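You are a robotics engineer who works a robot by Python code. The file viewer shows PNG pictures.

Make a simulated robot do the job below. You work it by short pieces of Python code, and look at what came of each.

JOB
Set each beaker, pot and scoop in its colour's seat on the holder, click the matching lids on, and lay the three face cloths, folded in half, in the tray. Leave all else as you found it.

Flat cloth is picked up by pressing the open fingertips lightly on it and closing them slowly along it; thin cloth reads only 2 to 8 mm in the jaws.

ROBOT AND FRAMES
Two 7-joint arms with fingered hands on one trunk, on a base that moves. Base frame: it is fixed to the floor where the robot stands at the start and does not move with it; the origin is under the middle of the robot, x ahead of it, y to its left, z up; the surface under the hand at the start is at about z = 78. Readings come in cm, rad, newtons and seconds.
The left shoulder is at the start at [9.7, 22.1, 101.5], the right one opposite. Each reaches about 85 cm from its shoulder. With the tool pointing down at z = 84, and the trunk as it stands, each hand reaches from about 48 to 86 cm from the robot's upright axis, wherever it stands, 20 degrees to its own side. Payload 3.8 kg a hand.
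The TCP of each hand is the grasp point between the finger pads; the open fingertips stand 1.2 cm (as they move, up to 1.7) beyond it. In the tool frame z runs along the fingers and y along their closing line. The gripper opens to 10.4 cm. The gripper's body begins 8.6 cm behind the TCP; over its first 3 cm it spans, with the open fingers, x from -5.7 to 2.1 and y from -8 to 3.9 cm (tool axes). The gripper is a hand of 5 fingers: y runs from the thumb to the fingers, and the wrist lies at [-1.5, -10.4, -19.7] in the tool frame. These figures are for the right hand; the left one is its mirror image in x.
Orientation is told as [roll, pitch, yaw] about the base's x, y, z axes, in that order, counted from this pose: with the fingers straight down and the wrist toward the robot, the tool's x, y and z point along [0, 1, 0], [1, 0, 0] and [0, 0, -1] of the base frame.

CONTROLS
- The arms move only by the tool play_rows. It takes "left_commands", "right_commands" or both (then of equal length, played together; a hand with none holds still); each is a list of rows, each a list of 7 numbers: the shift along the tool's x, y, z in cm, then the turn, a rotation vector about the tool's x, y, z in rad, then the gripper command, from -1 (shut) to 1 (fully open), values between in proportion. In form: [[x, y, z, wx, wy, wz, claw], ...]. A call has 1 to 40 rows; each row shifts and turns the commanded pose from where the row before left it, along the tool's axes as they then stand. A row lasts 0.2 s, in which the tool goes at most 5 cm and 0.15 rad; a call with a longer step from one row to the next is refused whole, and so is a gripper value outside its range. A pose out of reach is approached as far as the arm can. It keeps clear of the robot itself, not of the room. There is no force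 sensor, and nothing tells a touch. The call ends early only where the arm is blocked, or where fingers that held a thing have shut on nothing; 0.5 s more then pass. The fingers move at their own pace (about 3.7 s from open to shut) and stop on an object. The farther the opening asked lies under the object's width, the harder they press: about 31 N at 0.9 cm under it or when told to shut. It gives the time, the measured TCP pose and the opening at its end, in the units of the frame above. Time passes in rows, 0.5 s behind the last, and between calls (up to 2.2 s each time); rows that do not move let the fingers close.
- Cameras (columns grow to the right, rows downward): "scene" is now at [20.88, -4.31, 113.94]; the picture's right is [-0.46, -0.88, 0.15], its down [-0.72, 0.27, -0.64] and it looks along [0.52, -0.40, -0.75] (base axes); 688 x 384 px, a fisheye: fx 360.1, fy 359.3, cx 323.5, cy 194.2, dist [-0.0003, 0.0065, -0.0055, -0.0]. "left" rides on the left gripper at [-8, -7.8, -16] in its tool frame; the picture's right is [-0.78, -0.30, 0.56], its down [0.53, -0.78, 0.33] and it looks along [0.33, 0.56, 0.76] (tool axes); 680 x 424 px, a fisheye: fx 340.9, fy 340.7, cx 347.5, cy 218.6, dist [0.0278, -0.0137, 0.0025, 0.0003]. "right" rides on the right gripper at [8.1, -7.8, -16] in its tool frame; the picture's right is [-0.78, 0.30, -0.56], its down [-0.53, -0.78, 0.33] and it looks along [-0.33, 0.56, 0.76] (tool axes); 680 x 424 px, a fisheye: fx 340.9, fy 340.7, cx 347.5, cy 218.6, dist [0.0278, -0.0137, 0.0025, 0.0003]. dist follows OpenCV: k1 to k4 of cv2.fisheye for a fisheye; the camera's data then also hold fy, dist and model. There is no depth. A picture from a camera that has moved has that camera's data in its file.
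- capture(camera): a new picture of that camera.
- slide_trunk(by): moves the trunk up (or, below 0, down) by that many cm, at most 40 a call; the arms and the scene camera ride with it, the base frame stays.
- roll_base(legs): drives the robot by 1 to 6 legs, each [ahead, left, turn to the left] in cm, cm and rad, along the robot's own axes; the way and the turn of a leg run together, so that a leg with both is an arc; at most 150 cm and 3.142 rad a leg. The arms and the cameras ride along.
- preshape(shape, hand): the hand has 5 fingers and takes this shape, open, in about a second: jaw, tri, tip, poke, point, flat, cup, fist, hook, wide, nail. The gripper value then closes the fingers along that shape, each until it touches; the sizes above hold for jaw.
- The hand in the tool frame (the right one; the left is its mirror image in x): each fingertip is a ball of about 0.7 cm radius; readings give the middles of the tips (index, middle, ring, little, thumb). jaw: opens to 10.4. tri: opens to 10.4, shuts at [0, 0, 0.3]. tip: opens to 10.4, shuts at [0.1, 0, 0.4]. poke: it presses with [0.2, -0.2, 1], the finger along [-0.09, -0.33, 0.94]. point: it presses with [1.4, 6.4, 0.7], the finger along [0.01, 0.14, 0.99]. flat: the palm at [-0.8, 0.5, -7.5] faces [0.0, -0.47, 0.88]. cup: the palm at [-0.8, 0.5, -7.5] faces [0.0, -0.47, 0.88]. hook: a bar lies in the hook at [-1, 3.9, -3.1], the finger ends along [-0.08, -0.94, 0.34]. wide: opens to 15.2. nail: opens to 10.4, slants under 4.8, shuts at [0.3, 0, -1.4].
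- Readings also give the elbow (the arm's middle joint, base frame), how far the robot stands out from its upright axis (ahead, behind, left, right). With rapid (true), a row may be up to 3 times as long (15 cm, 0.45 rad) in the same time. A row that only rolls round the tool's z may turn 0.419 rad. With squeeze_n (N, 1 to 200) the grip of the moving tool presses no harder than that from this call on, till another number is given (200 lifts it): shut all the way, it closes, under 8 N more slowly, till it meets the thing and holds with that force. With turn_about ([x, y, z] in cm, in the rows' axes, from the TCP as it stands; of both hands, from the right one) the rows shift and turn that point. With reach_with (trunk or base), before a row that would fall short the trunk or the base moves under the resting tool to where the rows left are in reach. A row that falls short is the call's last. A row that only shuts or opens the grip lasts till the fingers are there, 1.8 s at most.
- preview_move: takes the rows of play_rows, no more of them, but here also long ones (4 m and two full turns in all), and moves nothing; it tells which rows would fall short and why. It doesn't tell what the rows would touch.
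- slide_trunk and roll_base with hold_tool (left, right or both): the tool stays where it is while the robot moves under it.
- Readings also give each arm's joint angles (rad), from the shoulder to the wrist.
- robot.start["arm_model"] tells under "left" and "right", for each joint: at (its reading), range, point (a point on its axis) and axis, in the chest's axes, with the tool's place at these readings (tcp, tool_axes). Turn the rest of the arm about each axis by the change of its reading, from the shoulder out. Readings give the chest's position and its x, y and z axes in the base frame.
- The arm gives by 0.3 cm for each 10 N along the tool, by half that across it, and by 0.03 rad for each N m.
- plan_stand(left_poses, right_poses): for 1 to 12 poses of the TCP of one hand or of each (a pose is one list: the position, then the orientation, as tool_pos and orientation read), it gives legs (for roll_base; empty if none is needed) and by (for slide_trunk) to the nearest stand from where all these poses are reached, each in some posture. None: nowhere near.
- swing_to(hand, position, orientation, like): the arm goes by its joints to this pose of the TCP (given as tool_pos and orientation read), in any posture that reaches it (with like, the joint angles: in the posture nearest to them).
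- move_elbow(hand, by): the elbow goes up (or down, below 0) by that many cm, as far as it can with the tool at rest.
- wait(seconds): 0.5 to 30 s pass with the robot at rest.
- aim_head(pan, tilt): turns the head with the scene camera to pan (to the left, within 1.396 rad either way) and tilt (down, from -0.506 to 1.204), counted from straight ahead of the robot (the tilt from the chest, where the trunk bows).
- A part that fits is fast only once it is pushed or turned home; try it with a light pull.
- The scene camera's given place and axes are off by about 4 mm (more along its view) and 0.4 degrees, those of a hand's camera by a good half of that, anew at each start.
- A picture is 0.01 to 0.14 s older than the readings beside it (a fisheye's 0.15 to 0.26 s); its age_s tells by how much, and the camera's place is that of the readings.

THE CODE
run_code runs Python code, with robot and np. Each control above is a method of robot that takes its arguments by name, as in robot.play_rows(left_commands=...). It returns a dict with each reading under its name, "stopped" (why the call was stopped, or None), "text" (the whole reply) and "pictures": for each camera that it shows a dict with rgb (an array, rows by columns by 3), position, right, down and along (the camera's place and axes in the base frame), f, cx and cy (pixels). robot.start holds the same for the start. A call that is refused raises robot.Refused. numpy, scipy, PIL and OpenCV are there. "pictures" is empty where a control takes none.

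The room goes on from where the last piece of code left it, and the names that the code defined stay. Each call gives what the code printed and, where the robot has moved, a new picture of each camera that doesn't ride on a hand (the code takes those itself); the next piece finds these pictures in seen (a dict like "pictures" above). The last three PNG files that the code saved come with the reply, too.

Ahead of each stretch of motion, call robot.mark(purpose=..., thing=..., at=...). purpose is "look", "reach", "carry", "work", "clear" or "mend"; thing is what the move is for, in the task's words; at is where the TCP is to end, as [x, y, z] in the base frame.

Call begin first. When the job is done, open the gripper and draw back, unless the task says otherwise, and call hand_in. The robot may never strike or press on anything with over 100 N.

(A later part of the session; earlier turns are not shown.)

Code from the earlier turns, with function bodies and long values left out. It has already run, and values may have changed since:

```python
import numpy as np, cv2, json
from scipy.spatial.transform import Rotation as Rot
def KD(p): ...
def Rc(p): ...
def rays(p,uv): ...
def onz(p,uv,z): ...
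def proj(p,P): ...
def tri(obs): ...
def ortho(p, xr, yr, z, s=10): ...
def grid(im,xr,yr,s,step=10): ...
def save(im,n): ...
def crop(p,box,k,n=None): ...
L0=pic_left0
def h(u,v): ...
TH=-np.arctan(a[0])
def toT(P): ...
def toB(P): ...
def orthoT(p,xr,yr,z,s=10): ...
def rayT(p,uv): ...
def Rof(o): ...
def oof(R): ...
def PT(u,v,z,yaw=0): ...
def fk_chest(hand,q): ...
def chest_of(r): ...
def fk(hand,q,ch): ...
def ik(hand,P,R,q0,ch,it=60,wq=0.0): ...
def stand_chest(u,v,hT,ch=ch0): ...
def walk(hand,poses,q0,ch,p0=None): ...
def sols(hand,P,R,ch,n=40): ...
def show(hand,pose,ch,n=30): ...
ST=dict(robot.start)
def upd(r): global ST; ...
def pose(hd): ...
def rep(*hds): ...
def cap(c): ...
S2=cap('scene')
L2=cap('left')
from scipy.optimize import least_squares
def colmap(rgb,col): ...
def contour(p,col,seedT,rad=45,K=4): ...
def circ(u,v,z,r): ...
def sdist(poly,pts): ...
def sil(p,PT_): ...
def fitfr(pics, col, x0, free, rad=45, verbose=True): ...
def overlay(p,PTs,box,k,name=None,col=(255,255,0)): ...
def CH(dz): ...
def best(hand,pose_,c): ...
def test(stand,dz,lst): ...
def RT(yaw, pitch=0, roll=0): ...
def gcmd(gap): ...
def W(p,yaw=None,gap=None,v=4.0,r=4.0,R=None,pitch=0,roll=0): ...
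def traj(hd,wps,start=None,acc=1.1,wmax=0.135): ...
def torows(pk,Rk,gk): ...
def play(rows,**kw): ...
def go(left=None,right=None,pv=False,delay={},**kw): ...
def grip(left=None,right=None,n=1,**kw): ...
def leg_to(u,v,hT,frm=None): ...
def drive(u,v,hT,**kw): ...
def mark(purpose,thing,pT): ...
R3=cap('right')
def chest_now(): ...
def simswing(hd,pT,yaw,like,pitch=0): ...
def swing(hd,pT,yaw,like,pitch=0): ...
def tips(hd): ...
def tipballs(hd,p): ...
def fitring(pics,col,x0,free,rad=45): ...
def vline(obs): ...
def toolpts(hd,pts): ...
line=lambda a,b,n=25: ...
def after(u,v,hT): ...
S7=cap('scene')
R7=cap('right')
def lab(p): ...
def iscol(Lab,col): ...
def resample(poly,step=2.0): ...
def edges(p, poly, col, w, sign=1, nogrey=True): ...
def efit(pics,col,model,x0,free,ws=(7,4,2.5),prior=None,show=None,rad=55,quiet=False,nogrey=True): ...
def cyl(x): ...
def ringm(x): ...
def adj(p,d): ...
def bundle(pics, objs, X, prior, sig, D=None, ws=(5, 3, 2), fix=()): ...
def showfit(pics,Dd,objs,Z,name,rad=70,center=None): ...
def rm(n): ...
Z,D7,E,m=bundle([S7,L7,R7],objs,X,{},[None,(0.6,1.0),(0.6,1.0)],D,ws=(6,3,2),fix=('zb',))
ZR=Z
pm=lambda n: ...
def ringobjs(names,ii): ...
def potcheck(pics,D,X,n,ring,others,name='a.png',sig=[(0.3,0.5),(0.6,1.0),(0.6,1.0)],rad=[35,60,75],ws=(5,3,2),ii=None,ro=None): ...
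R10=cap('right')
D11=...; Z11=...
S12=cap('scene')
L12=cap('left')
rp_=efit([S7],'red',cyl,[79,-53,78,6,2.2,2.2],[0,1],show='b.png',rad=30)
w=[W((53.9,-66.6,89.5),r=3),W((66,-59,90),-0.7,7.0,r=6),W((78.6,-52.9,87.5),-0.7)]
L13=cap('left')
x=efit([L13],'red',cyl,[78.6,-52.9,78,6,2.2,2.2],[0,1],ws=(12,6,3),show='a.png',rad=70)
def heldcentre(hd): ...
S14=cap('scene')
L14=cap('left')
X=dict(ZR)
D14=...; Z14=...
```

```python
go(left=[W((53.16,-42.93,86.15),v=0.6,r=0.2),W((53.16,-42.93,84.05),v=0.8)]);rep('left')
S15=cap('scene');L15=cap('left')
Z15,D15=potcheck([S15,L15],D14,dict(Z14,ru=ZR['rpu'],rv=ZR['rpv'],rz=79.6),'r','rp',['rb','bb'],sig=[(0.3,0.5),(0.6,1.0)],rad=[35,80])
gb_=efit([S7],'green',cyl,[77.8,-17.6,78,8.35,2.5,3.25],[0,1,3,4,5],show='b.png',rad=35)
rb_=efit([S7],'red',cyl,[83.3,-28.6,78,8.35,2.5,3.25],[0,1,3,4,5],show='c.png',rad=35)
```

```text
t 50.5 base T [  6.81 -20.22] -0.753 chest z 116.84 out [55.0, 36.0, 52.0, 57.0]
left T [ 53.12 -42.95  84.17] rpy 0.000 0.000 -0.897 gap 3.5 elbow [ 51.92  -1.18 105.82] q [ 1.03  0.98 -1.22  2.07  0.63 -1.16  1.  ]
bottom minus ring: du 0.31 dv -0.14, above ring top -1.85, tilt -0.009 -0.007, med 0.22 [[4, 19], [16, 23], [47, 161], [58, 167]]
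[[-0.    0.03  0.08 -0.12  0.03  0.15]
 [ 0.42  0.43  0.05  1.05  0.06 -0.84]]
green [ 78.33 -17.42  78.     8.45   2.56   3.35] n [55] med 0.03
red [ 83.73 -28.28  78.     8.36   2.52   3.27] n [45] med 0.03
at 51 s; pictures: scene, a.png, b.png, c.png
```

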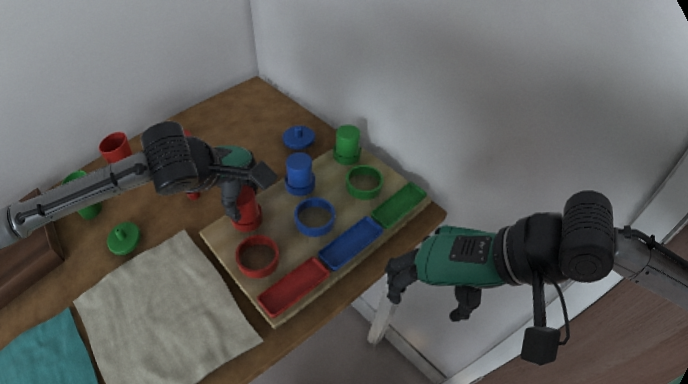

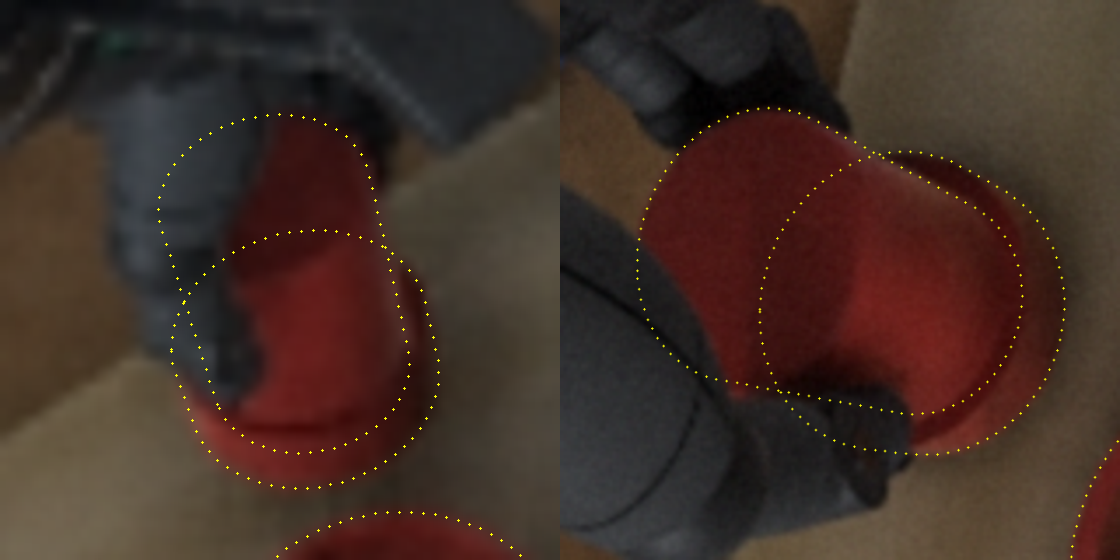

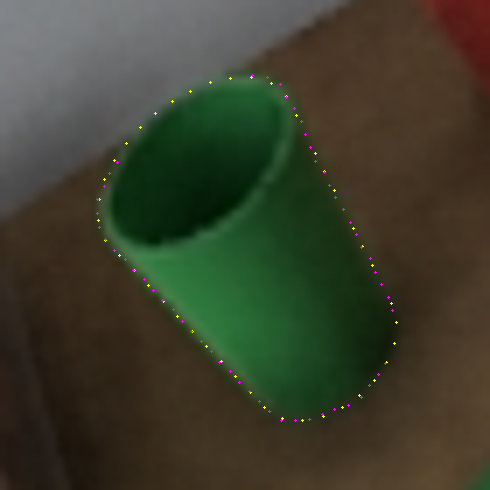

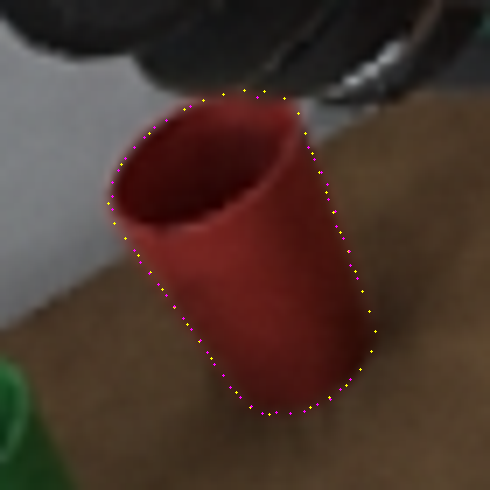

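```python
mark('clear','red pot',(53.1,-42.95,89))
grip(left=5.8)
mark('reach','green beaker',(77.8,-17.9,85.2))
w=[W((53.12,-42.95,91),r=4),W((66,-29,92),-0.6,8.8,r=6),W((77.8,-17.9,90),-0.4)]
go(left=w,pv=True)
go(left=w);rep('left')
L16=cap('left')
x=efit([L16],'green',cyl,[77.8,-17.9,78,8.4,2.52,3.28],[0,1],ws=(12,6,3),show='a.png',rad=90)
efit([L16],'green',cyl,x,[0,1,2],ws=(4,3));efit([L16],'green',cyl,x,[0,1,3,4,5],ws=(4,3));
crop(L16,(0,0,680,424),2,'b.png');
```

```text
left 14 every row is in reach
left fingertips at the last pose, as now bent (base frame): [[64.1, -53.1, 89.7], [65.5, -52.0, 89.7], [63.9, -47.7, 95.7], [64.7, -46.9, 96.4], [59.9, -47.0, 89.8]]
t 55.5 base T [  6.81 -20.22] -0.753 chest z 116.79 out [57.0, 36.0, 57.0, 57.0]
left T [ 77.92 -17.98  90.06] rpy -0.003 0.002 -0.401 gap 8.91 elbow [ 47.46  11.75 115.81] q [ 0.99  1.57 -1.05  1.75  1.12 -0.86  0.72]
green [ 78.04 -17.91  78.     8.4    2.52   3.28] n [121] med 0.60
green [ 77.76 -18.02  78.42   8.4    2.52   3.28] n [123] med 0.17
green [ 77.91 -17.96  78.     8.56   2.56   3.32] n [123] med 0.14
at 55 s; pictures: scene, a.png, b.png
```

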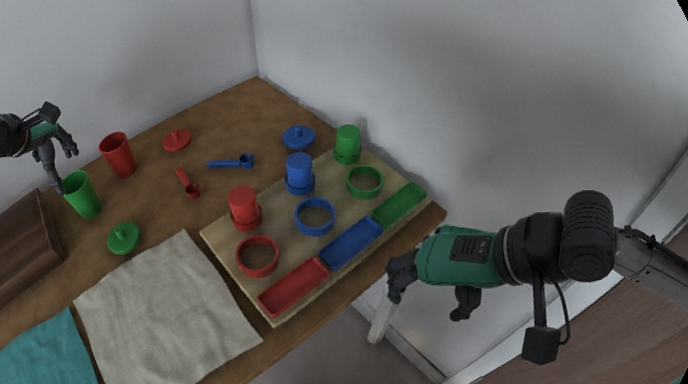

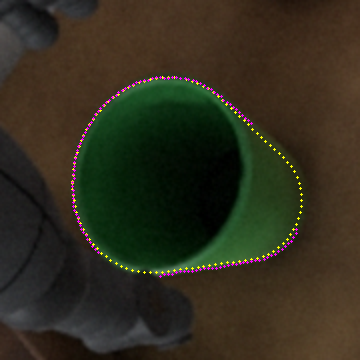

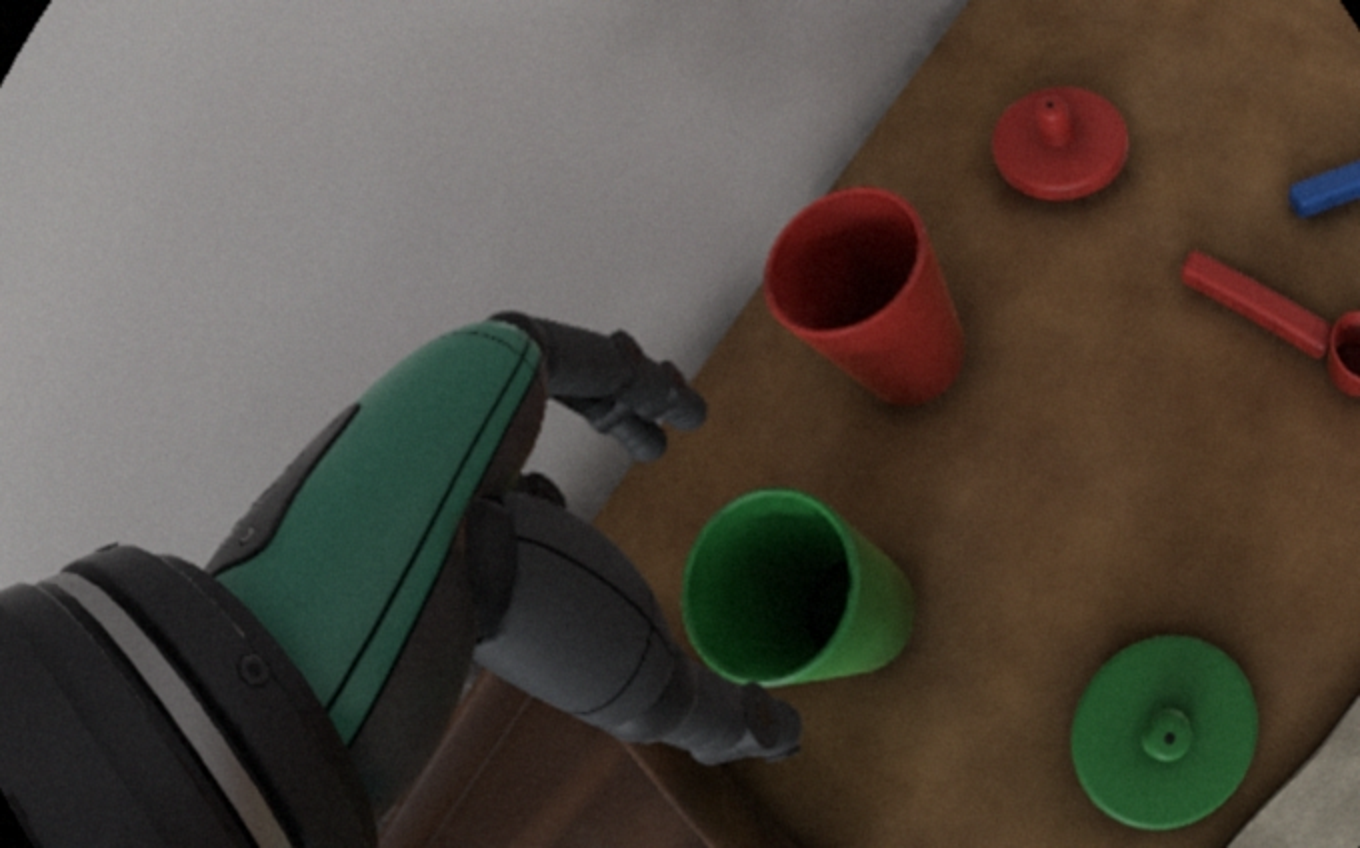

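```python
fw=lambda yaw:np.array([np.cos(yaw),np.sin(yaw),0]);lf=lambda yaw:np.array([-np.sin(yaw),np.cos(yaw),0])
go(left=[W(np.array([77.85,-18.0,85.2])+0.2*fw(-0.4),v=1.8)])
grip(left=0,squeeze_n=8);rep('left');print(ST['left_fingertips'],heldcentre('left'))
assert 4.8<ST['left_finger_gap']<6.8
c,_=heldcentre('left');off=c[0]*lf(-0.9)+c[1]*fw(-0.9)
tgt=np.array([ZR['gbu'],ZR['gbv'],0])-off-[0.42,0.1,0];print(tgt)
mark('carry','green beaker',tgt+[0,0,86.7])
w=[W((77.5,-18.2,93),r=5),W((56,-42,95.5),-0.8,r=10),W(tgt+[0,0,94.5],-0.9,r=3),W(tgt+[0,0,89.2],v=1.8)]
go(left=w);rep('left')
S17=cap('scene');L17=cap('left')
X=dict(ZR);X.update(gu=ZR['gbu'],gv=ZR['gbv'],gz=82.0,h=8.45,r0=2.52,r1=3.28,gtu=0,gtv=0)
Z17,D17=potcheck([S17,L17],D11,X,'g','gb',['bb'],sig=[(0.3,0.5),(0.6,1.0)],rad=[45,100],ws=(7,4,2))
```

```text
t 58.9 base T [  6.81 -20.22] -0.753 chest z 116.79 out [56.0, 36.0, 57.0, 57.0]
left T [ 78.03 -18.06  85.13] rpy -0.003 0.000 -0.399 gap 5.41 elbow [ 48.05  11.04 114.42] q [ 0.92  1.52 -1.09  1.7   1.03 -0.76  0.79]
[[-0.96, 3.13, 0.32], [0.93, 3.09, 0.43], [2.4, -0.74, -5.97], [3.56, -0.83, -6.63], [-0.06, -3.88, 0.2]] (array([-0.09, -0.32]), np.float64(3.5593370363347363))
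[ 45.88 -63.68   0.  ]
!! off left [-0.14  0.02 -0.28]
t 63.6 base T [  6.81 -20.22] -0.753 chest z 116.95 out [65.0, 36.0, 34.0, 57.0]
left T [ 45.73 -63.66  88.92] rpy 0.001 0.005 -0.902 gap 5.38 elbow [ 48.14 -22.73 106.19] q [ 1.3   0.25 -1.3   1.46  0.64 -1.33  1.02]
bottom minus ring: du -0.30 dv -0.07, above ring top 0.31, tilt 0.021 0.004, med 0.22 [[25, 41], [41, 52], [58, 19]]
[[ 0.03  0.01  0.09 -0.09 -0.04  0.03]
 [ 0.31  0.33 -0.18 -0.08 -0.03 -0.88]]
at 64 s; pictures: scene, a.png
```

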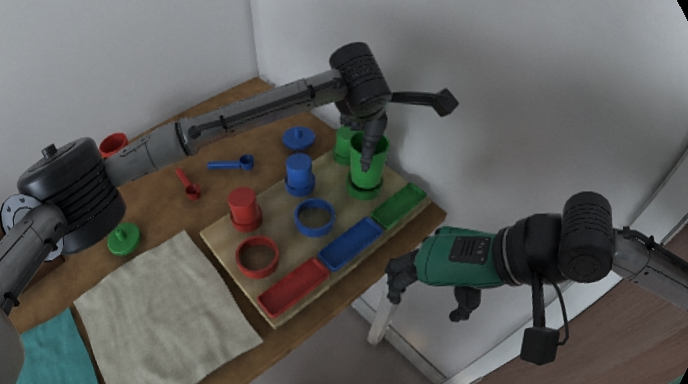

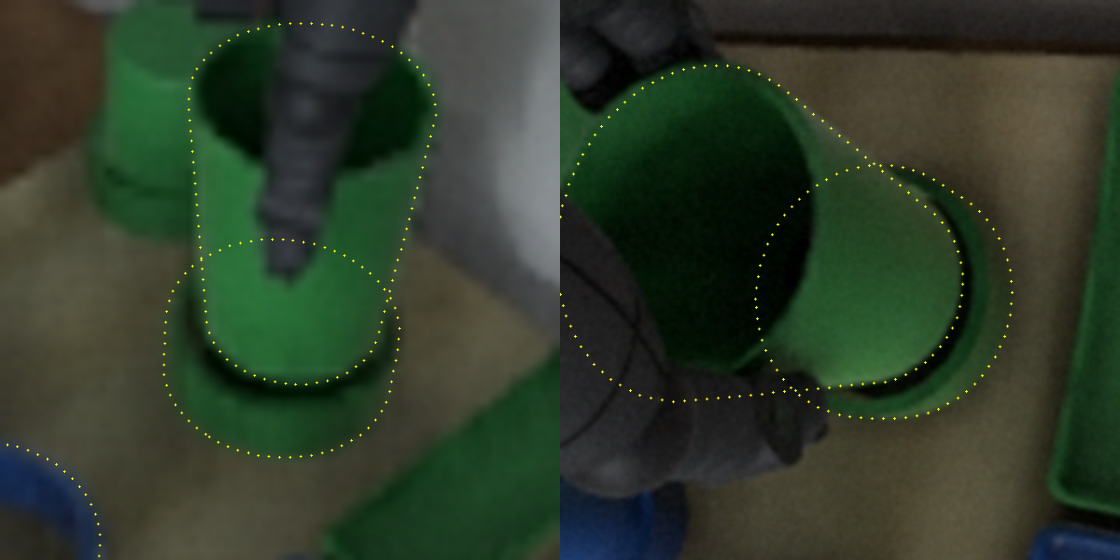

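```python
go(left=[W((45.98,-63.61,88.8),v=0.6,r=0.15),W((45.98,-63.61,86.6),v=0.8)]);rep('left')
S18=cap('scene');L18=cap('left')
Z18,D18=potcheck([S18,L18],D17,dict(Z17,gu=ZR['gbu'],gv=ZR['gbv'],gz=79.6),'g','gb',['bb'],sig=[(0.3,0.5),(0.6,1.0)],rad=[45,100])
efit([L16],'red',cyl,[83.3,-28.8,78.3,8.4,2.52,3.28],[0,1],ws=(10,5,3))
```

```text
t 64.8 base T [  6.81 -20.22] -0.753 chest z 116.95 out [65.0, 36.0, 34.0, 57.0]
left T [ 45.95 -63.58  86.71] rpy 0.001 0.005 -0.902 gap 5.38 elbow [ 47.88 -22.41 105.3 ] q [ 1.27  0.26 -1.32  1.44  0.61 -1.29  1.03]
bottom minus ring: du -0.36 dv -0.03, above ring top -1.43, tilt 0.037 0.016, med 0.23 [[20, 40], [38, 50], [59, 17]]
[[ 0.03  0.01  0.08 -0.05 -0.07 -0.02]
 [ 0.3   0.34 -0.05  0.07  0.03 -0.95]]
red [ 83.5  -28.77  78.3    8.4    2.52   3.28] n [122] med 0.46
at 65 s; pictures: scene, a.png
```

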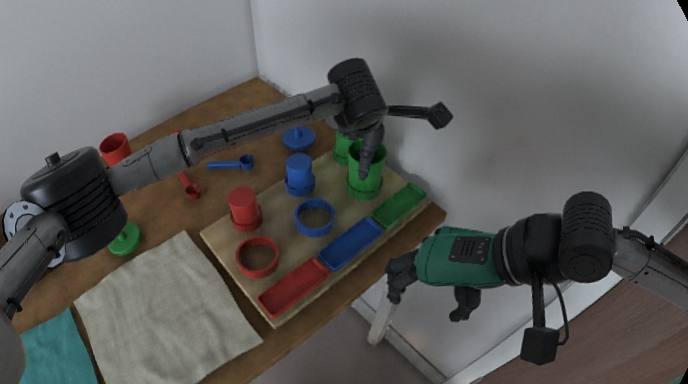

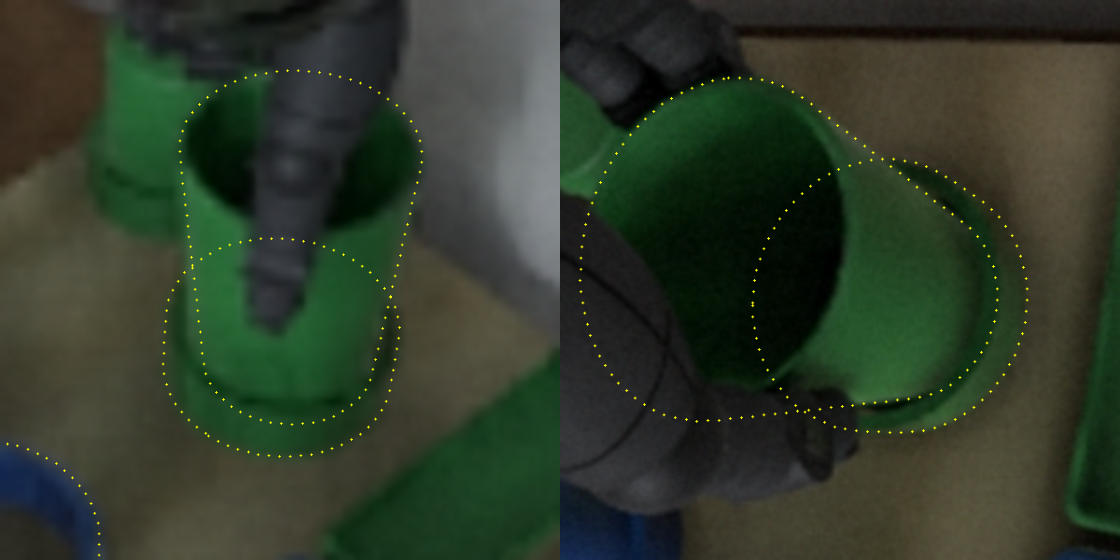

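```python
mark('clear','green beaker',(45.95,-63.6,92))
grip(left=7.6)
mark('reach','red beaker',(83.5,-28.85,85.2))
go(left=[W((45.95,-63.58,93.5),r=4),W((64,-46,93),-0.7,8.8,r=8),W((83.5,-28.85,90),-0.5)]);rep('left')
L19=cap('left');S19=cap('scene')
x=efit([L19],'red',cyl,[83.45,-28.8,78.3,8.4,2.52,3.28],[0,1],ws=(12,6,3))
x=efit([L19],'red',cyl,x,[0,1,2],ws=(4,3),show='a.png',rad=90)
efit([S19],'green',cyl,[46.03,-63.38,79.5,8.4,2.52,3.28,0,0],[0,1,6,7],show='b.png',rad=45);
```

```text
t 70.5 base T [  6.81 -20.22] -0.753 chest z 116.93 out [69.0, 36.0, 54.0, 57.0]
left T [ 83.58 -28.84  90.14] rpy 0.002 -0.003 -0.502 gap 8.81 elbow [ 52.48   1.52 110.22] q [ 1.16  1.12 -1.02  1.33  1.05 -0.99  0.48]
red [ 83.28 -28.83  78.3    8.4    2.52   3.28] n [142] med 0.48
red [ 83.13 -28.9   78.55   8.4    2.52   3.28] n [142] med 0.26
green [ 44.73 -61.74  79.5    8.4    2.52   3.28   0.22  -0.3 ] n [44] med 0.27
at 70 s; pictures: scene, a.png, b.png
```

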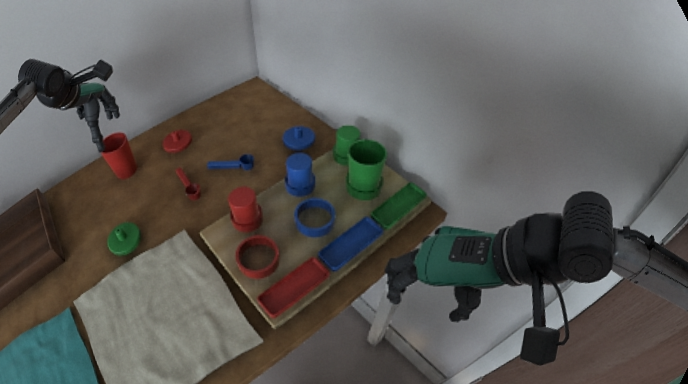

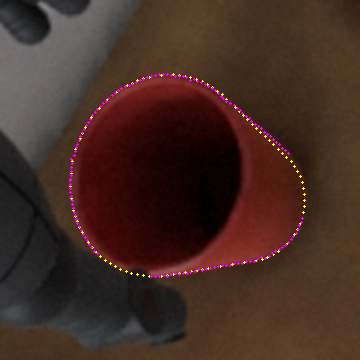

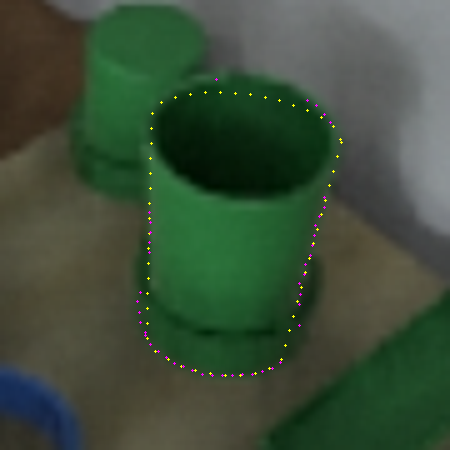

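```python
go(left=[W(np.array([83.2,-28.87,85.2])+0.25*fw(-0.5),v=1.8)])
grip(left=0,squeeze_n=8);rep('left');print(ST['left_fingertips'],heldcentre('left'))
assert 4.8<ST['left_finger_gap']<6.8
c,_=heldcentre('left');off=c[0]*lf(-1.0)+c[1]*fw(-1.0)
tgt=np.array([ZR['rbu'],ZR['rbv'],0])-off-[0.45,0.2,0];print(tgt)
mark('carry','red beaker',tgt+[0,0,86.7])
w=[W((83,-29,92.5),r=4),W((56,-33,94.5),-0.9,r=8),W(tgt+[0,0,93.5],-1.0,r=2.5),W(tgt+[0,0,89.3],v=1.8)]
go(left=w,pv=True)
go(left=w);rep('left')
S20=cap('scene');L20=cap('left');R20=cap('right')
X=dict(ZR);X.update(ru=ZR['rbu'],rv=ZR['rbv'],rz=82.0,h=8.45,r0=2.52,r1=3.28,rtu=0,rtv=0)
Z20,D20=potcheck([S20,L20],D14,X,'r','rb',['bb'],sig=[(0.3,0.5),(0.6,1.0)],rad=[45,100],ws=(7,4,2))
crop(R20,(250,0,450,160),5,'b.png');
```

```text
t 73.7 base T [  6.81 -20.22] -0.753 chest z 116.93 out [68.0, 36.0, 53.0, 57.0]
left T [ 83.34 -29.05  85.17] rpy 0.002 -0.003 -0.502 gap 5.48 elbow [ 52.4    1.03 109.01] q [ 1.11  1.09 -1.09  1.29  1.02 -0.88  0.53]
[[-0.94, 3.23, 0.37], [0.96, 3.3, 0.42], [2.49, -0.64, -6.15], [3.62, -0.71, -6.64], [0.01, -3.81, 0.33]] (array([ 0.14, -0.21]), np.float64(3.6036406100287257))
[ 45.12 -39.95   0.  ]
left 17 every row is in reach
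left fingertips at the last pose, as now bent (base frame): [[23.0, -58.9, 89.0], [24.8, -58.7, 89.0], [25.8, -54.6, 95.5], [26.9, -54.4, 96.0], [23.0, -51.8, 89.1]]
t 77.5 base T [  6.81 -20.22] -0.753 chest z 116.86 out [48.0, 36.0, 53.0, 57.0]
left T [ 45.17 -40.01  89.36] rpy -0.002 0.004 -1.000 gap 5.41 elbow [ 52.01   0.43 107.31] q [ 1.05  1.06 -1.19  2.38  0.68 -1.31  1.05]
bottom minus ring: du -0.26 dv 0.10, above ring top 1.44, tilt 0.020 0.019, med 0.22 [[27, 61], [27, 73], [59, 110]]
[[ 0.05  0.03  0.07 -0.06 -0.02  0.06]
 [ 0.25  0.58  0.11  0.17 -0.16 -0.6 ]]
at 78 s; pictures: scene, a.png, b.png
```

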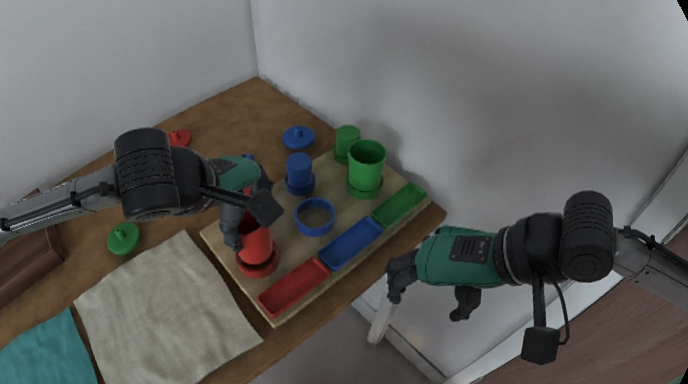

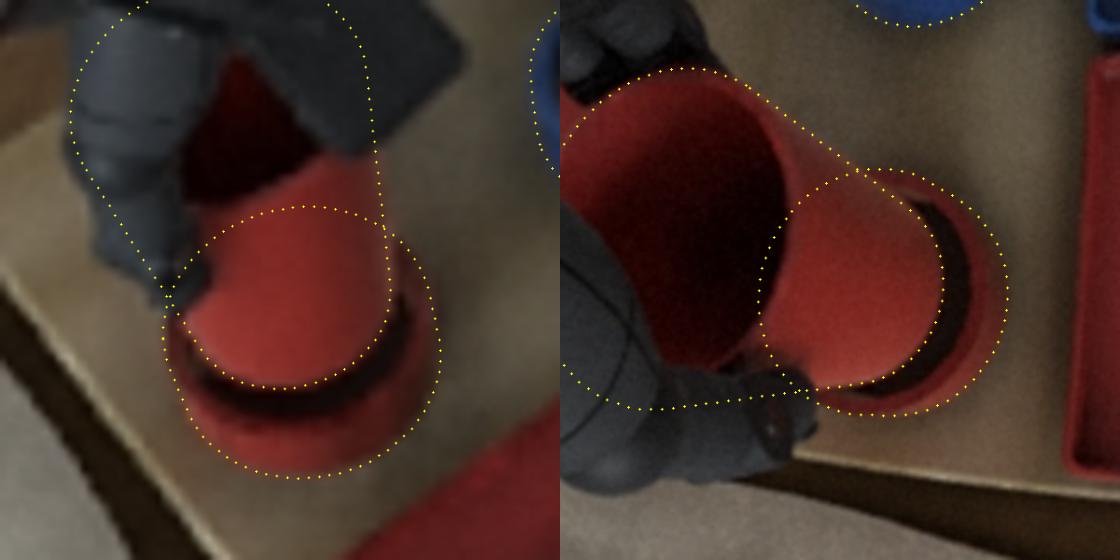

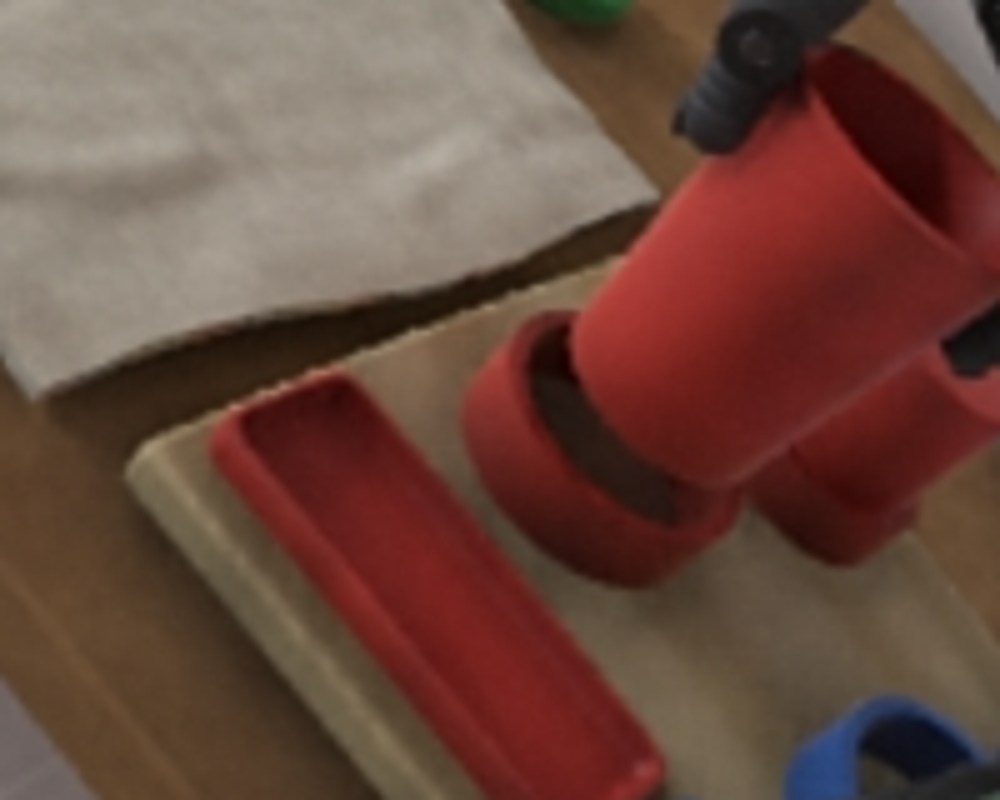

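```python
Zr,Dr,E,m=bundle([R10],ringobjs(['rp','rb'],[0]),ZR,{},[(0.6,1.0)],D7[2:],ws=(8,5,3),fix=list(ZR));print(Dr,m)
Z20,D20b=potcheck([S20,L20,R20],np.vstack([D20,Dr]),Z20,'r','rb',[],sig=[(0.2,0.3),(0.6,1.0),(0.6,1.0)],rad=[45,100,70],ws=(5,3,2))
```

```text
[[-0.33 -0.55 -0.36  0.22  0.96 -1.01]] 0.24057990973033833
bottom minus ring: du -0.24 dv 0.06, above ring top 1.25, tilt 0.021 0.023, med 0.25 [[29, 56, 73], [30, 75, 40]]
[[ 0.04  0.02  0.01  0.01 -0.03  0.02]
 [ 0.25  0.54 -0.07 -0.04 -0.19 -0.01]
 [ 0.13 -0.47 -0.6  -0.19  1.12 -0.54]]
at 78 s; pictures: a.png
```

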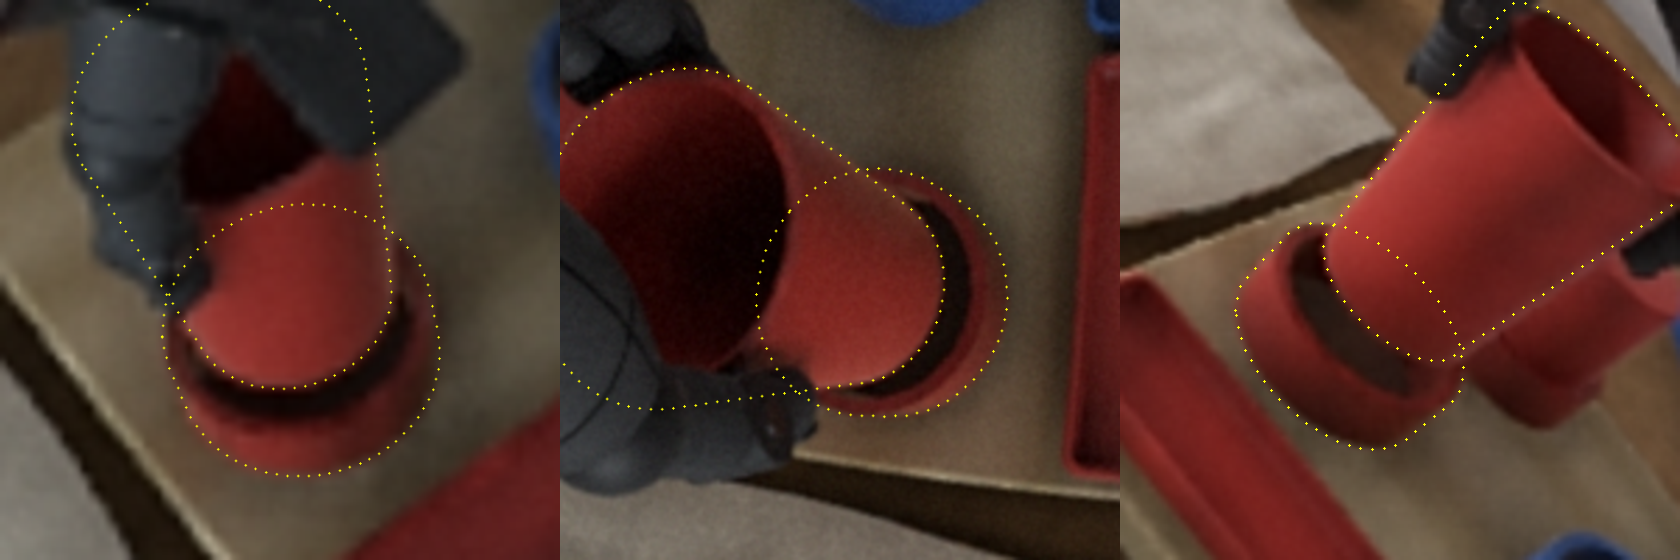

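```python
go(left=[W((45.38,-40.09,88.6),v=0.8,r=0.3),W((45.38,-40.09,86.4),v=0.8)]);rep('left')
R21=cap('right');crop(R21,(250,0,450,160),4,'a.png')
R7a=adj(R7,D7[2]);L16a=adj(L16,[0.45,0.5,-0.3,0,0,0]);R3a=R3
xr=(60,80);yr=(-56,-34)
save(np.hstack([grid(orthoT(p,xr,yr,79,25),xr,yr,25,5) for p in (R7a,S19,L16a)]),'b.png')
save(np.hstack([crop(R7,(200,35,300,135),6),crop(L16,(580,100,680,200),6)]),'c.png')
```

```text
t 79.0 base T [  6.8  -20.23] -0.753 chest z 116.88 out [48.0, 36.0, 53.0, 57.0]
left T [ 45.3  -40.12  86.63] rpy -0.002 0.002 -1.000 gap 5.41 elbow [ 51.59   0.65 106.39] q [ 1.    1.05 -1.22  2.34  0.6  -1.26  1.06]
at 79 s; pictures: scene, a.png, b.png, c.png
```

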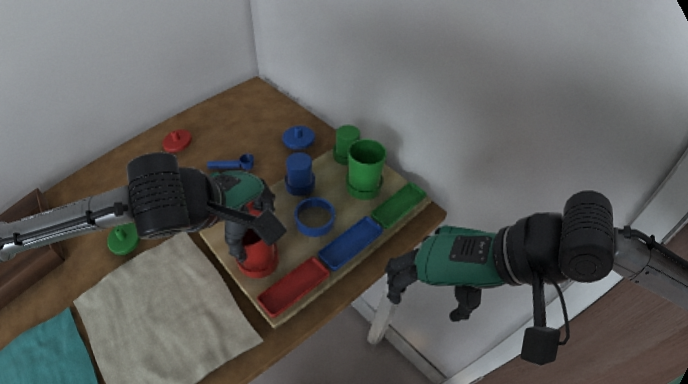

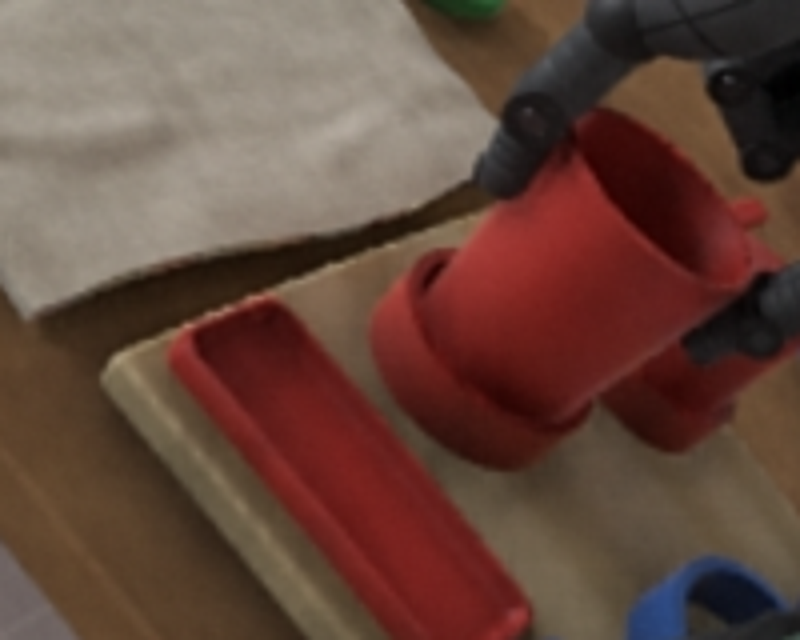

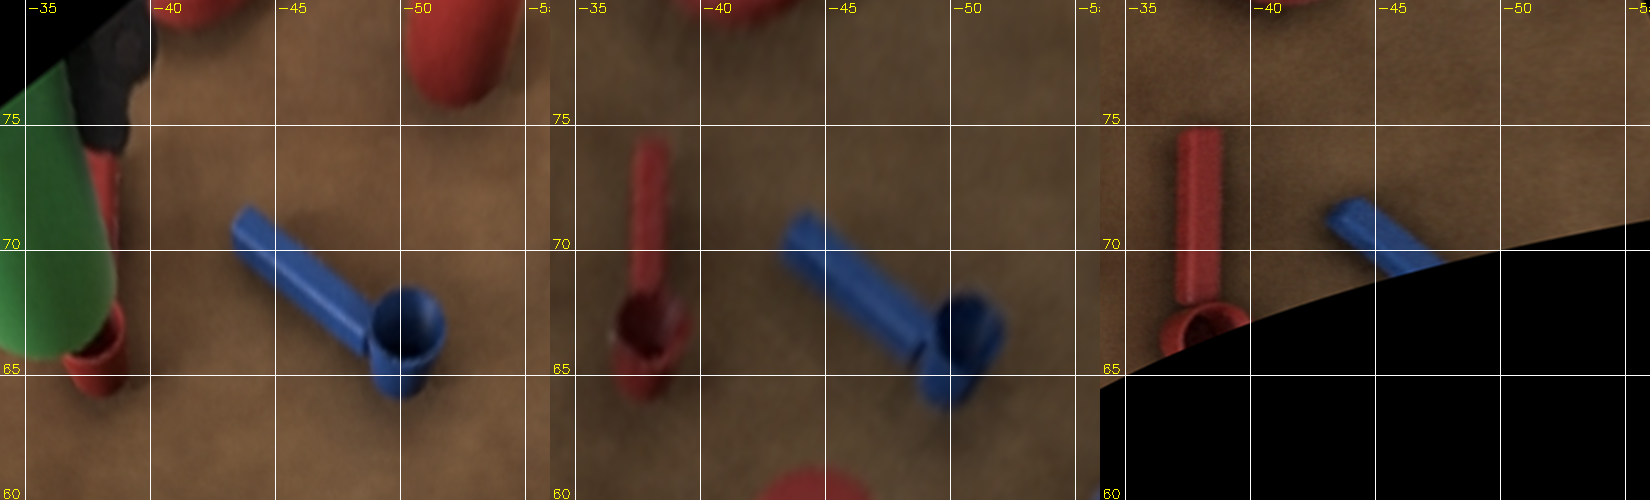

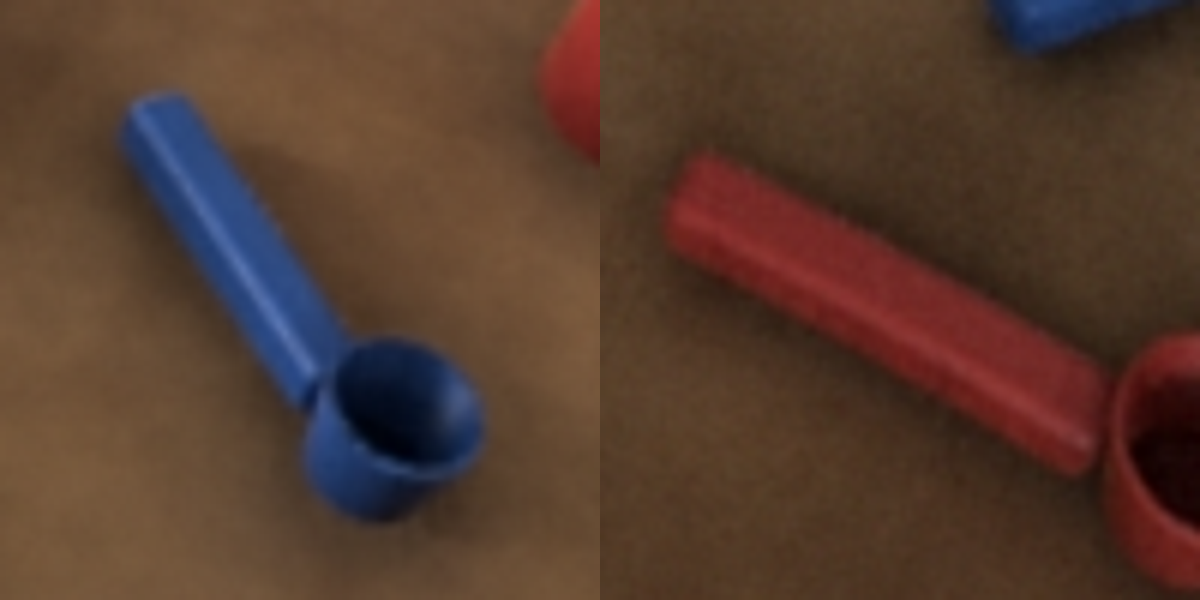

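```python
xr=(70,88);yr=(28,46)
save(np.hstack([grid(orthoT(p,xr,yr,79,25),xr,yr,25,5) for p in (S2,L2,L0)]),'a.png')
print('leg foot',toT(onz(S2,[h(385,745),h(390,722),h(362,735)],0)))
for uv in (h(215,620),h(250,612)):
    o,d=rayT(S2,uv);print('leg top',o+d*(32-o[0])/d[0])
print('counter corner',toT(onz(S2,[h(88,392),h(205,142),h(232,140),h(0,392)],76)))
print('counter foot',toT(onz(S2,[h(318,635),h(20,585),h(110,600)],0)))
for uv in (h(80,343),h(100,322),h(205,145),h(0,125),h(130,0)):
    o,d=rayT(S2,uv);print('microwave',o+d*(68-o[1])/d[1])
# trunk bars seen in R10, symmetric about the robot's middle plane
x,y,hh=ST['robot x, y, heading'];Rz=Rot.from_euler('z',-hh)
o=Rz.apply(np.array(R10['position'])-[x,y,0])
for a,b in [(h(235,105),h(95,560)),(h(230,340),h(190,620))]:
    da,db=Rz.apply(rays(R10,a)[0]),Rz.apply(rays(R10,b)[0])
    s=least_squares(lambda t:(o+da*t[0])*[1,-1,1]-(o+db*t[1]),[50,40]);print('bar',o+da*s.x[0],o+db*s.x[1],s.fun)
print('base',Rz.apply(onz(R10,[h(210,305),h(290,360),h(318,440),h(310,560),h(295,690),h(240,765),h(150,782)],20)-[x,y,0]))
print('bits',Rz.apply(onz(R10,[h(295,348),h(295,700),h(250,790)],6)-[x,y,0]))
```

```text
leg foot [[31.18 41.96  0.  ]
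 [35.62 41.54  0.  ]
 [32.49 46.54  0.  ]]
leg top [32.   42.66 63.86]
leg top [32.   36.17 68.43]
counter corner [[51.15 61.17 76.  ]
 [99.82 67.91 76.  ]
 [99.6  62.64 76.  ]
 [50.46 77.03 76.  ]]
counter foot [[ 50.85  58.54   0.  ]
 [ 49.42 141.42   0.  ]
 [ 50.85 111.21   0.  ]]
microwave [59.09 68.   75.05]
microwave [63.68 68.   73.78]
microwave [99.66 68.   75.54]
microwave [ 64.92  68.   103.17]
microwave [ 93.72  68.   103.8 ]
bar [12.88 11.53 75.92] [ 13.15 -11.53  75.84] [-0.27  0.    0.07]
bar [13.2  11.22 49.7 ] [ 14.03 -11.24  49.6 ] [-0.83  0.02  0.11]
base [[  5.03  29.99  20.  ]
 [ 17.49  24.66  20.  ]
 [ 23.04  14.74  20.  ]
 [ 23.96  -0.21  20.  ]
 [ 23.22 -15.5   20.  ]
 [ 16.97 -24.66  20.  ]
 [  6.4  -27.79  20.  ]]
bits [[ 17.29  33.43   6.  ]
 [ 23.66 -16.89   6.  ]
 [ 17.66 -29.46   6.  ]]
at 79 s; pictures: a.png
```

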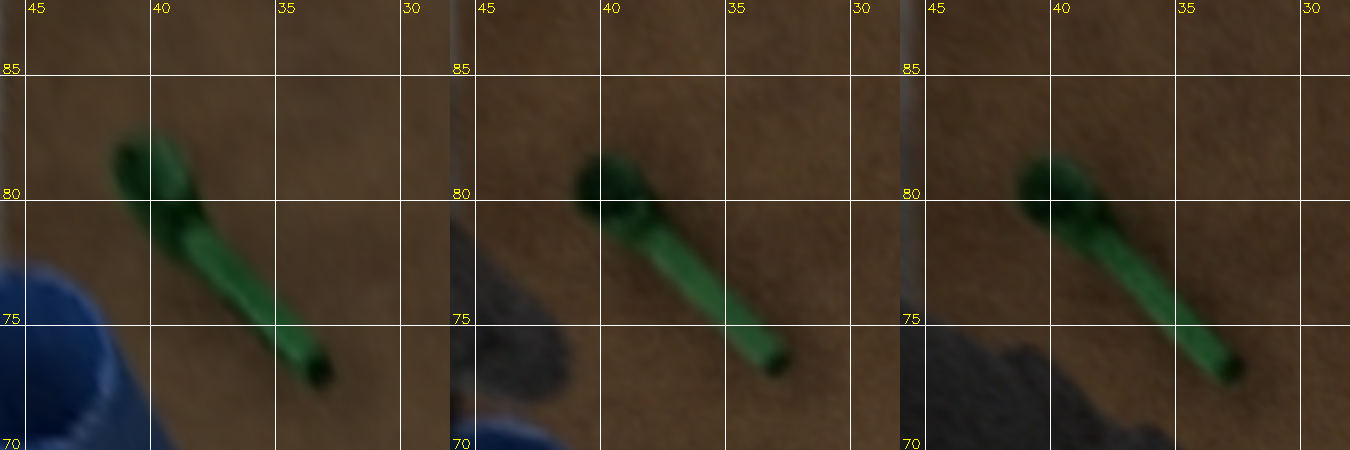

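```python
for s in [(7,24,0.7),(7,25,0.6)]:
    test(s,13,[('left','bbk',(64.5,39,85.2,0.1)),('left','bbk hi',(64.5,39,92,0.1)),('right','gs',(79.8,39.4,79.7,-0.6)),('right','gs hi',(79.8,39.4,85,-0.6)),('right','gs',(79.8,39.4,79.7,-0.45))])
for s in [(9,-12,-0.35),(10,-13,-0.2)]:
    test(s,13,[('right','gt',(37.5,-60.5,81.4,0.2)),('right','bs',(65.8,-50,79.7,-0.6)),('right','bt',(37.3,-55.7,81.4,0.05)),('right','rs',(65.8,-38,79.7,-1.15)),('right','rs hi',(65.8,-38,85,-1.15)),('right','rt',(37.1,-43.9,81.4,0.4)),('right','rt hi',(37.1,-43.9,92,0.4)),('left','bbs',(45.8,-51.5,86.7,-1.1))])
```

```text
stand (7, 24, 0.7) 13
   left bbk (64.5, 39, 85.2, 0.1) margin 0.07 q [ 1.27 -0.33 -1.32  0.84  0.66 -1.03  0.61] elbow [ 22.93  50.42 106.24]
   left bbk hi (64.5, 39, 92, 0.1) margin 0.09 q [ 1.37 -0.31 -1.26  0.93  0.72 -1.16  0.61] elbow [ 23.48  51.61 108.86]
   right gs (79.8, 39.4, 79.7, -0.6) margin 0.51 q [ 1.17  0.42 -0.99  0.8   0.35 -1.49  1.63] elbow [ 49.89  18.68 104.12]
   right gs hi (79.8, 39.4, 85, -0.6) margin 0.39 q [ 1.22  0.48 -0.97  0.93  0.38 -1.62  1.6 ] elbow [ 50.95  17.46 105.61]
   right gs (79.8, 39.4, 79.7, -0.45) margin 0.57 q [ 1.14  0.5  -1.    0.93  0.37 -1.44  1.53] elbow [ 50.34  16.32 103.63]
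stand (7, 25, 0.6) 13
   left bbk (64.5, 39, 85.2, 0.1) margin 0.21 q [ 1.25 -0.19 -1.31  1.    0.62 -1.1   0.71] elbow [ 24.21  53.59 105.18]
   left bbk hi (64.5, 39, 92, 0.1) margin 0.23 q [ 1.35 -0.18 -1.25  1.08  0.68 -1.22  0.7 ] elbow [ 24.93  54.54 107.89]
   right gs (79.8, 39.4, 79.7, -0.6) margin 0.57 q [ 1.25  0.24 -1.03  0.6   0.33 -1.41  1.58] elbow [ 47.88  20.71 105.33]
   right gs hi (79.8, 39.4, 85, -0.6) margin 0.46 q [ 1.28  0.32 -1.01  0.77  0.36 -1.55  1.55] elbow [ 49.12  18.94 106.54]
   right gs (79.8, 39.4, 79.7, -0.45) margin 0.63 q [ 1.2   0.34 -1.04  0.77  0.36 -1.38  1.49] elbow [ 48.55  17.88 104.34]
stand (9, -12, -0.35) 13
   right gt (37.5, -60.5, 81.4, 0.2) margin 0.57 q [-0.27  1.23  0.13  1.94  1.37 -0.82 -0.33] elbow [ -4.65 -59.96 106.6 ]
   right bs (65.8, -50, 79.7, -0.6) margin 0.86 q [ 1.11  0.46 -1.12  1.2   0.49 -1.14  1.02] elbow [ 24.27 -52.21 102.47]
   right bt (37.3, -55.7, 81.4, 0.05) margin 0.38 q [-0.34  1.18  0.14  2.14  1.03 -0.83  0.1 ] elbow [ -5.66 -59.08 105.53]
   right rs (65.8, -38, 79.7, -1.15) margin 0.42 q [ 1.14  0.06 -1.17  1.    0.28 -1.59  1.64] elbow [ 30.07 -42.15 102.11]
   right rs hi (65.8, -38, 85, -1.15) margin 0.31 q [ 1.21  0.09 -1.14  1.1   0.32 -1.7   1.61] elbow [ 30.55 -43.44 103.81]
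   right rt (37.1, -43.9, 81.4, 0.4) margin 0.22 q [-0.13  0.25  0.14  2.3   0.7  -1.53 -0.59] elbow [ -0.85 -40.03  88.43]
   right rt hi (37.1, -43.9, 92, 0.4) margin 0.08 q [-0.01  1.1   0.07  2.43  1.2  -1.22  0.  ] elbow [ -2.14 -59.28 103.17]
   left bbs (45.8, -51.5, 86.7, -1.1) margin 0.24 q [ 1.23 -0.16 -1.34  1.22  0.68 -1.13  0.61] elbow [ 42.41  -8.63 104.43]
stand (10, -13, -0.2) 13
   right gt (37.5, -60.5, 81.4, 0.2) margin 0.44 q [-0.17  0.34  0.66  2.07  0.93 -1.51 -0.7 ] elbow [  2.48 -45.82  90.03]
   right bs (65.8, -50, 79.7, -0.6) margin 0.80 q [ 1.    0.72 -1.07  1.46  0.49 -1.21  1.14] elbow [ 25.43 -56.28 102.46]
   right bt (37.3, -55.7, 81.4, 0.05) margin 0.25 q [-0.8   0.94  0.6   2.27  1.01 -0.85  0.03] elbow [ -5.76 -57.46 105.  ]
   right rs (65.8, -38, 79.7, -1.15) margin 0.30 q [ 1.06  0.3  -1.11  1.28  0.29 -1.71  1.72] elbow [ 32.16 -46.37 100.46]
   right rs hi (65.8, -38, 85, -1.15) margin 0.19 q [ 1.12  0.33 -1.09  1.37  0.34 -1.82  1.69] elbow [ 32.88 -47.33 102.23]
   right rt (37.1, -43.9, 81.4, 0.4) margin 0.08 q [-0.36  0.24  0.33  2.43  0.76 -1.45 -0.57] elbow [ -1.96 -41.25  90.3 ]
   right rt hi (37.1, -43.9, 92, 0.4) --
   left bbs (45.8, -51.5, 86.7, -1.1) margin 0.08 q [ 1.23 -0.32 -1.38  1.13  0.71 -1.1   0.54] elbow [ 40.2   -8.69 104.89]
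at 79 s; pictures: none, as the robot has not moved
```

```python
mark('clear','red beaker',(45.3,-40.1,94))
grip(left=7.8)
go(left=[W((45.3,-40.1,92),r=2),W((48,-40,94),gap=8.8)])
def drive_line(u,v,hT,n=3,**kw):
    x,y,hh=ST['robot x, y, heading'];a=np.r_[toT([x,y,0])[:2],hh-TH];b=np.array([u,v,hT]);legs=[];frm=(x,y,hh)
    for i in range(1,n+1):
        c=a+(b-a)*i/n;legs.append(leg_to(*c,frm=frm));frm=(*toB([c[0],c[1],0])[:2],c[2]+TH)
    t=ST['time_s'];r=upd(robot.roll_base(legs=legs,**kw));print('legs',np.array(legs).round(2).tolist(),'took',round(ST['time_s']-t,1));return r
S22=cap('scene')
mark('reach','blue beaker and green scoop',(64.5,39,90))
drive_line(6.8,25,0.6,3);upd(robot.aim_head(pan=-0.3,tilt=0.7));rep()
S23=cap('scene');crop(S23,(0,0,688,384),2,'a.png');crop(S22,(170,100,460,340),4,'b.png');
```

```text
legs [[-7.66, 13.13, 0.45], [-1.17, 15.16, 0.45], [5.56, 14.15, 0.45]] took 4.8
t 88.1 base T [ 6.53 24.6 ] 0.607 chest z 116.92 out [51.0, 37.0, 54.0, 57.0]
left T [34.25 60.96 94.01] rpy -0.002 0.003 0.361 gap 8.75 elbow [ -4.93  73.92 109.5 ] q [ 1.15  1.1  -1.1   2.35  0.87 -1.33  0.96]
right T [38.62 33.44 88.  ] rpy -0.005 0.000 1.760 gap 6.67 elbow [ 43.88  -9.46 107.7 ] q [ 0.57  1.27 -0.78  2.5   1.19 -0.96 -0.06]
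at 88 s; pictures: scene, a.png, b.png
```

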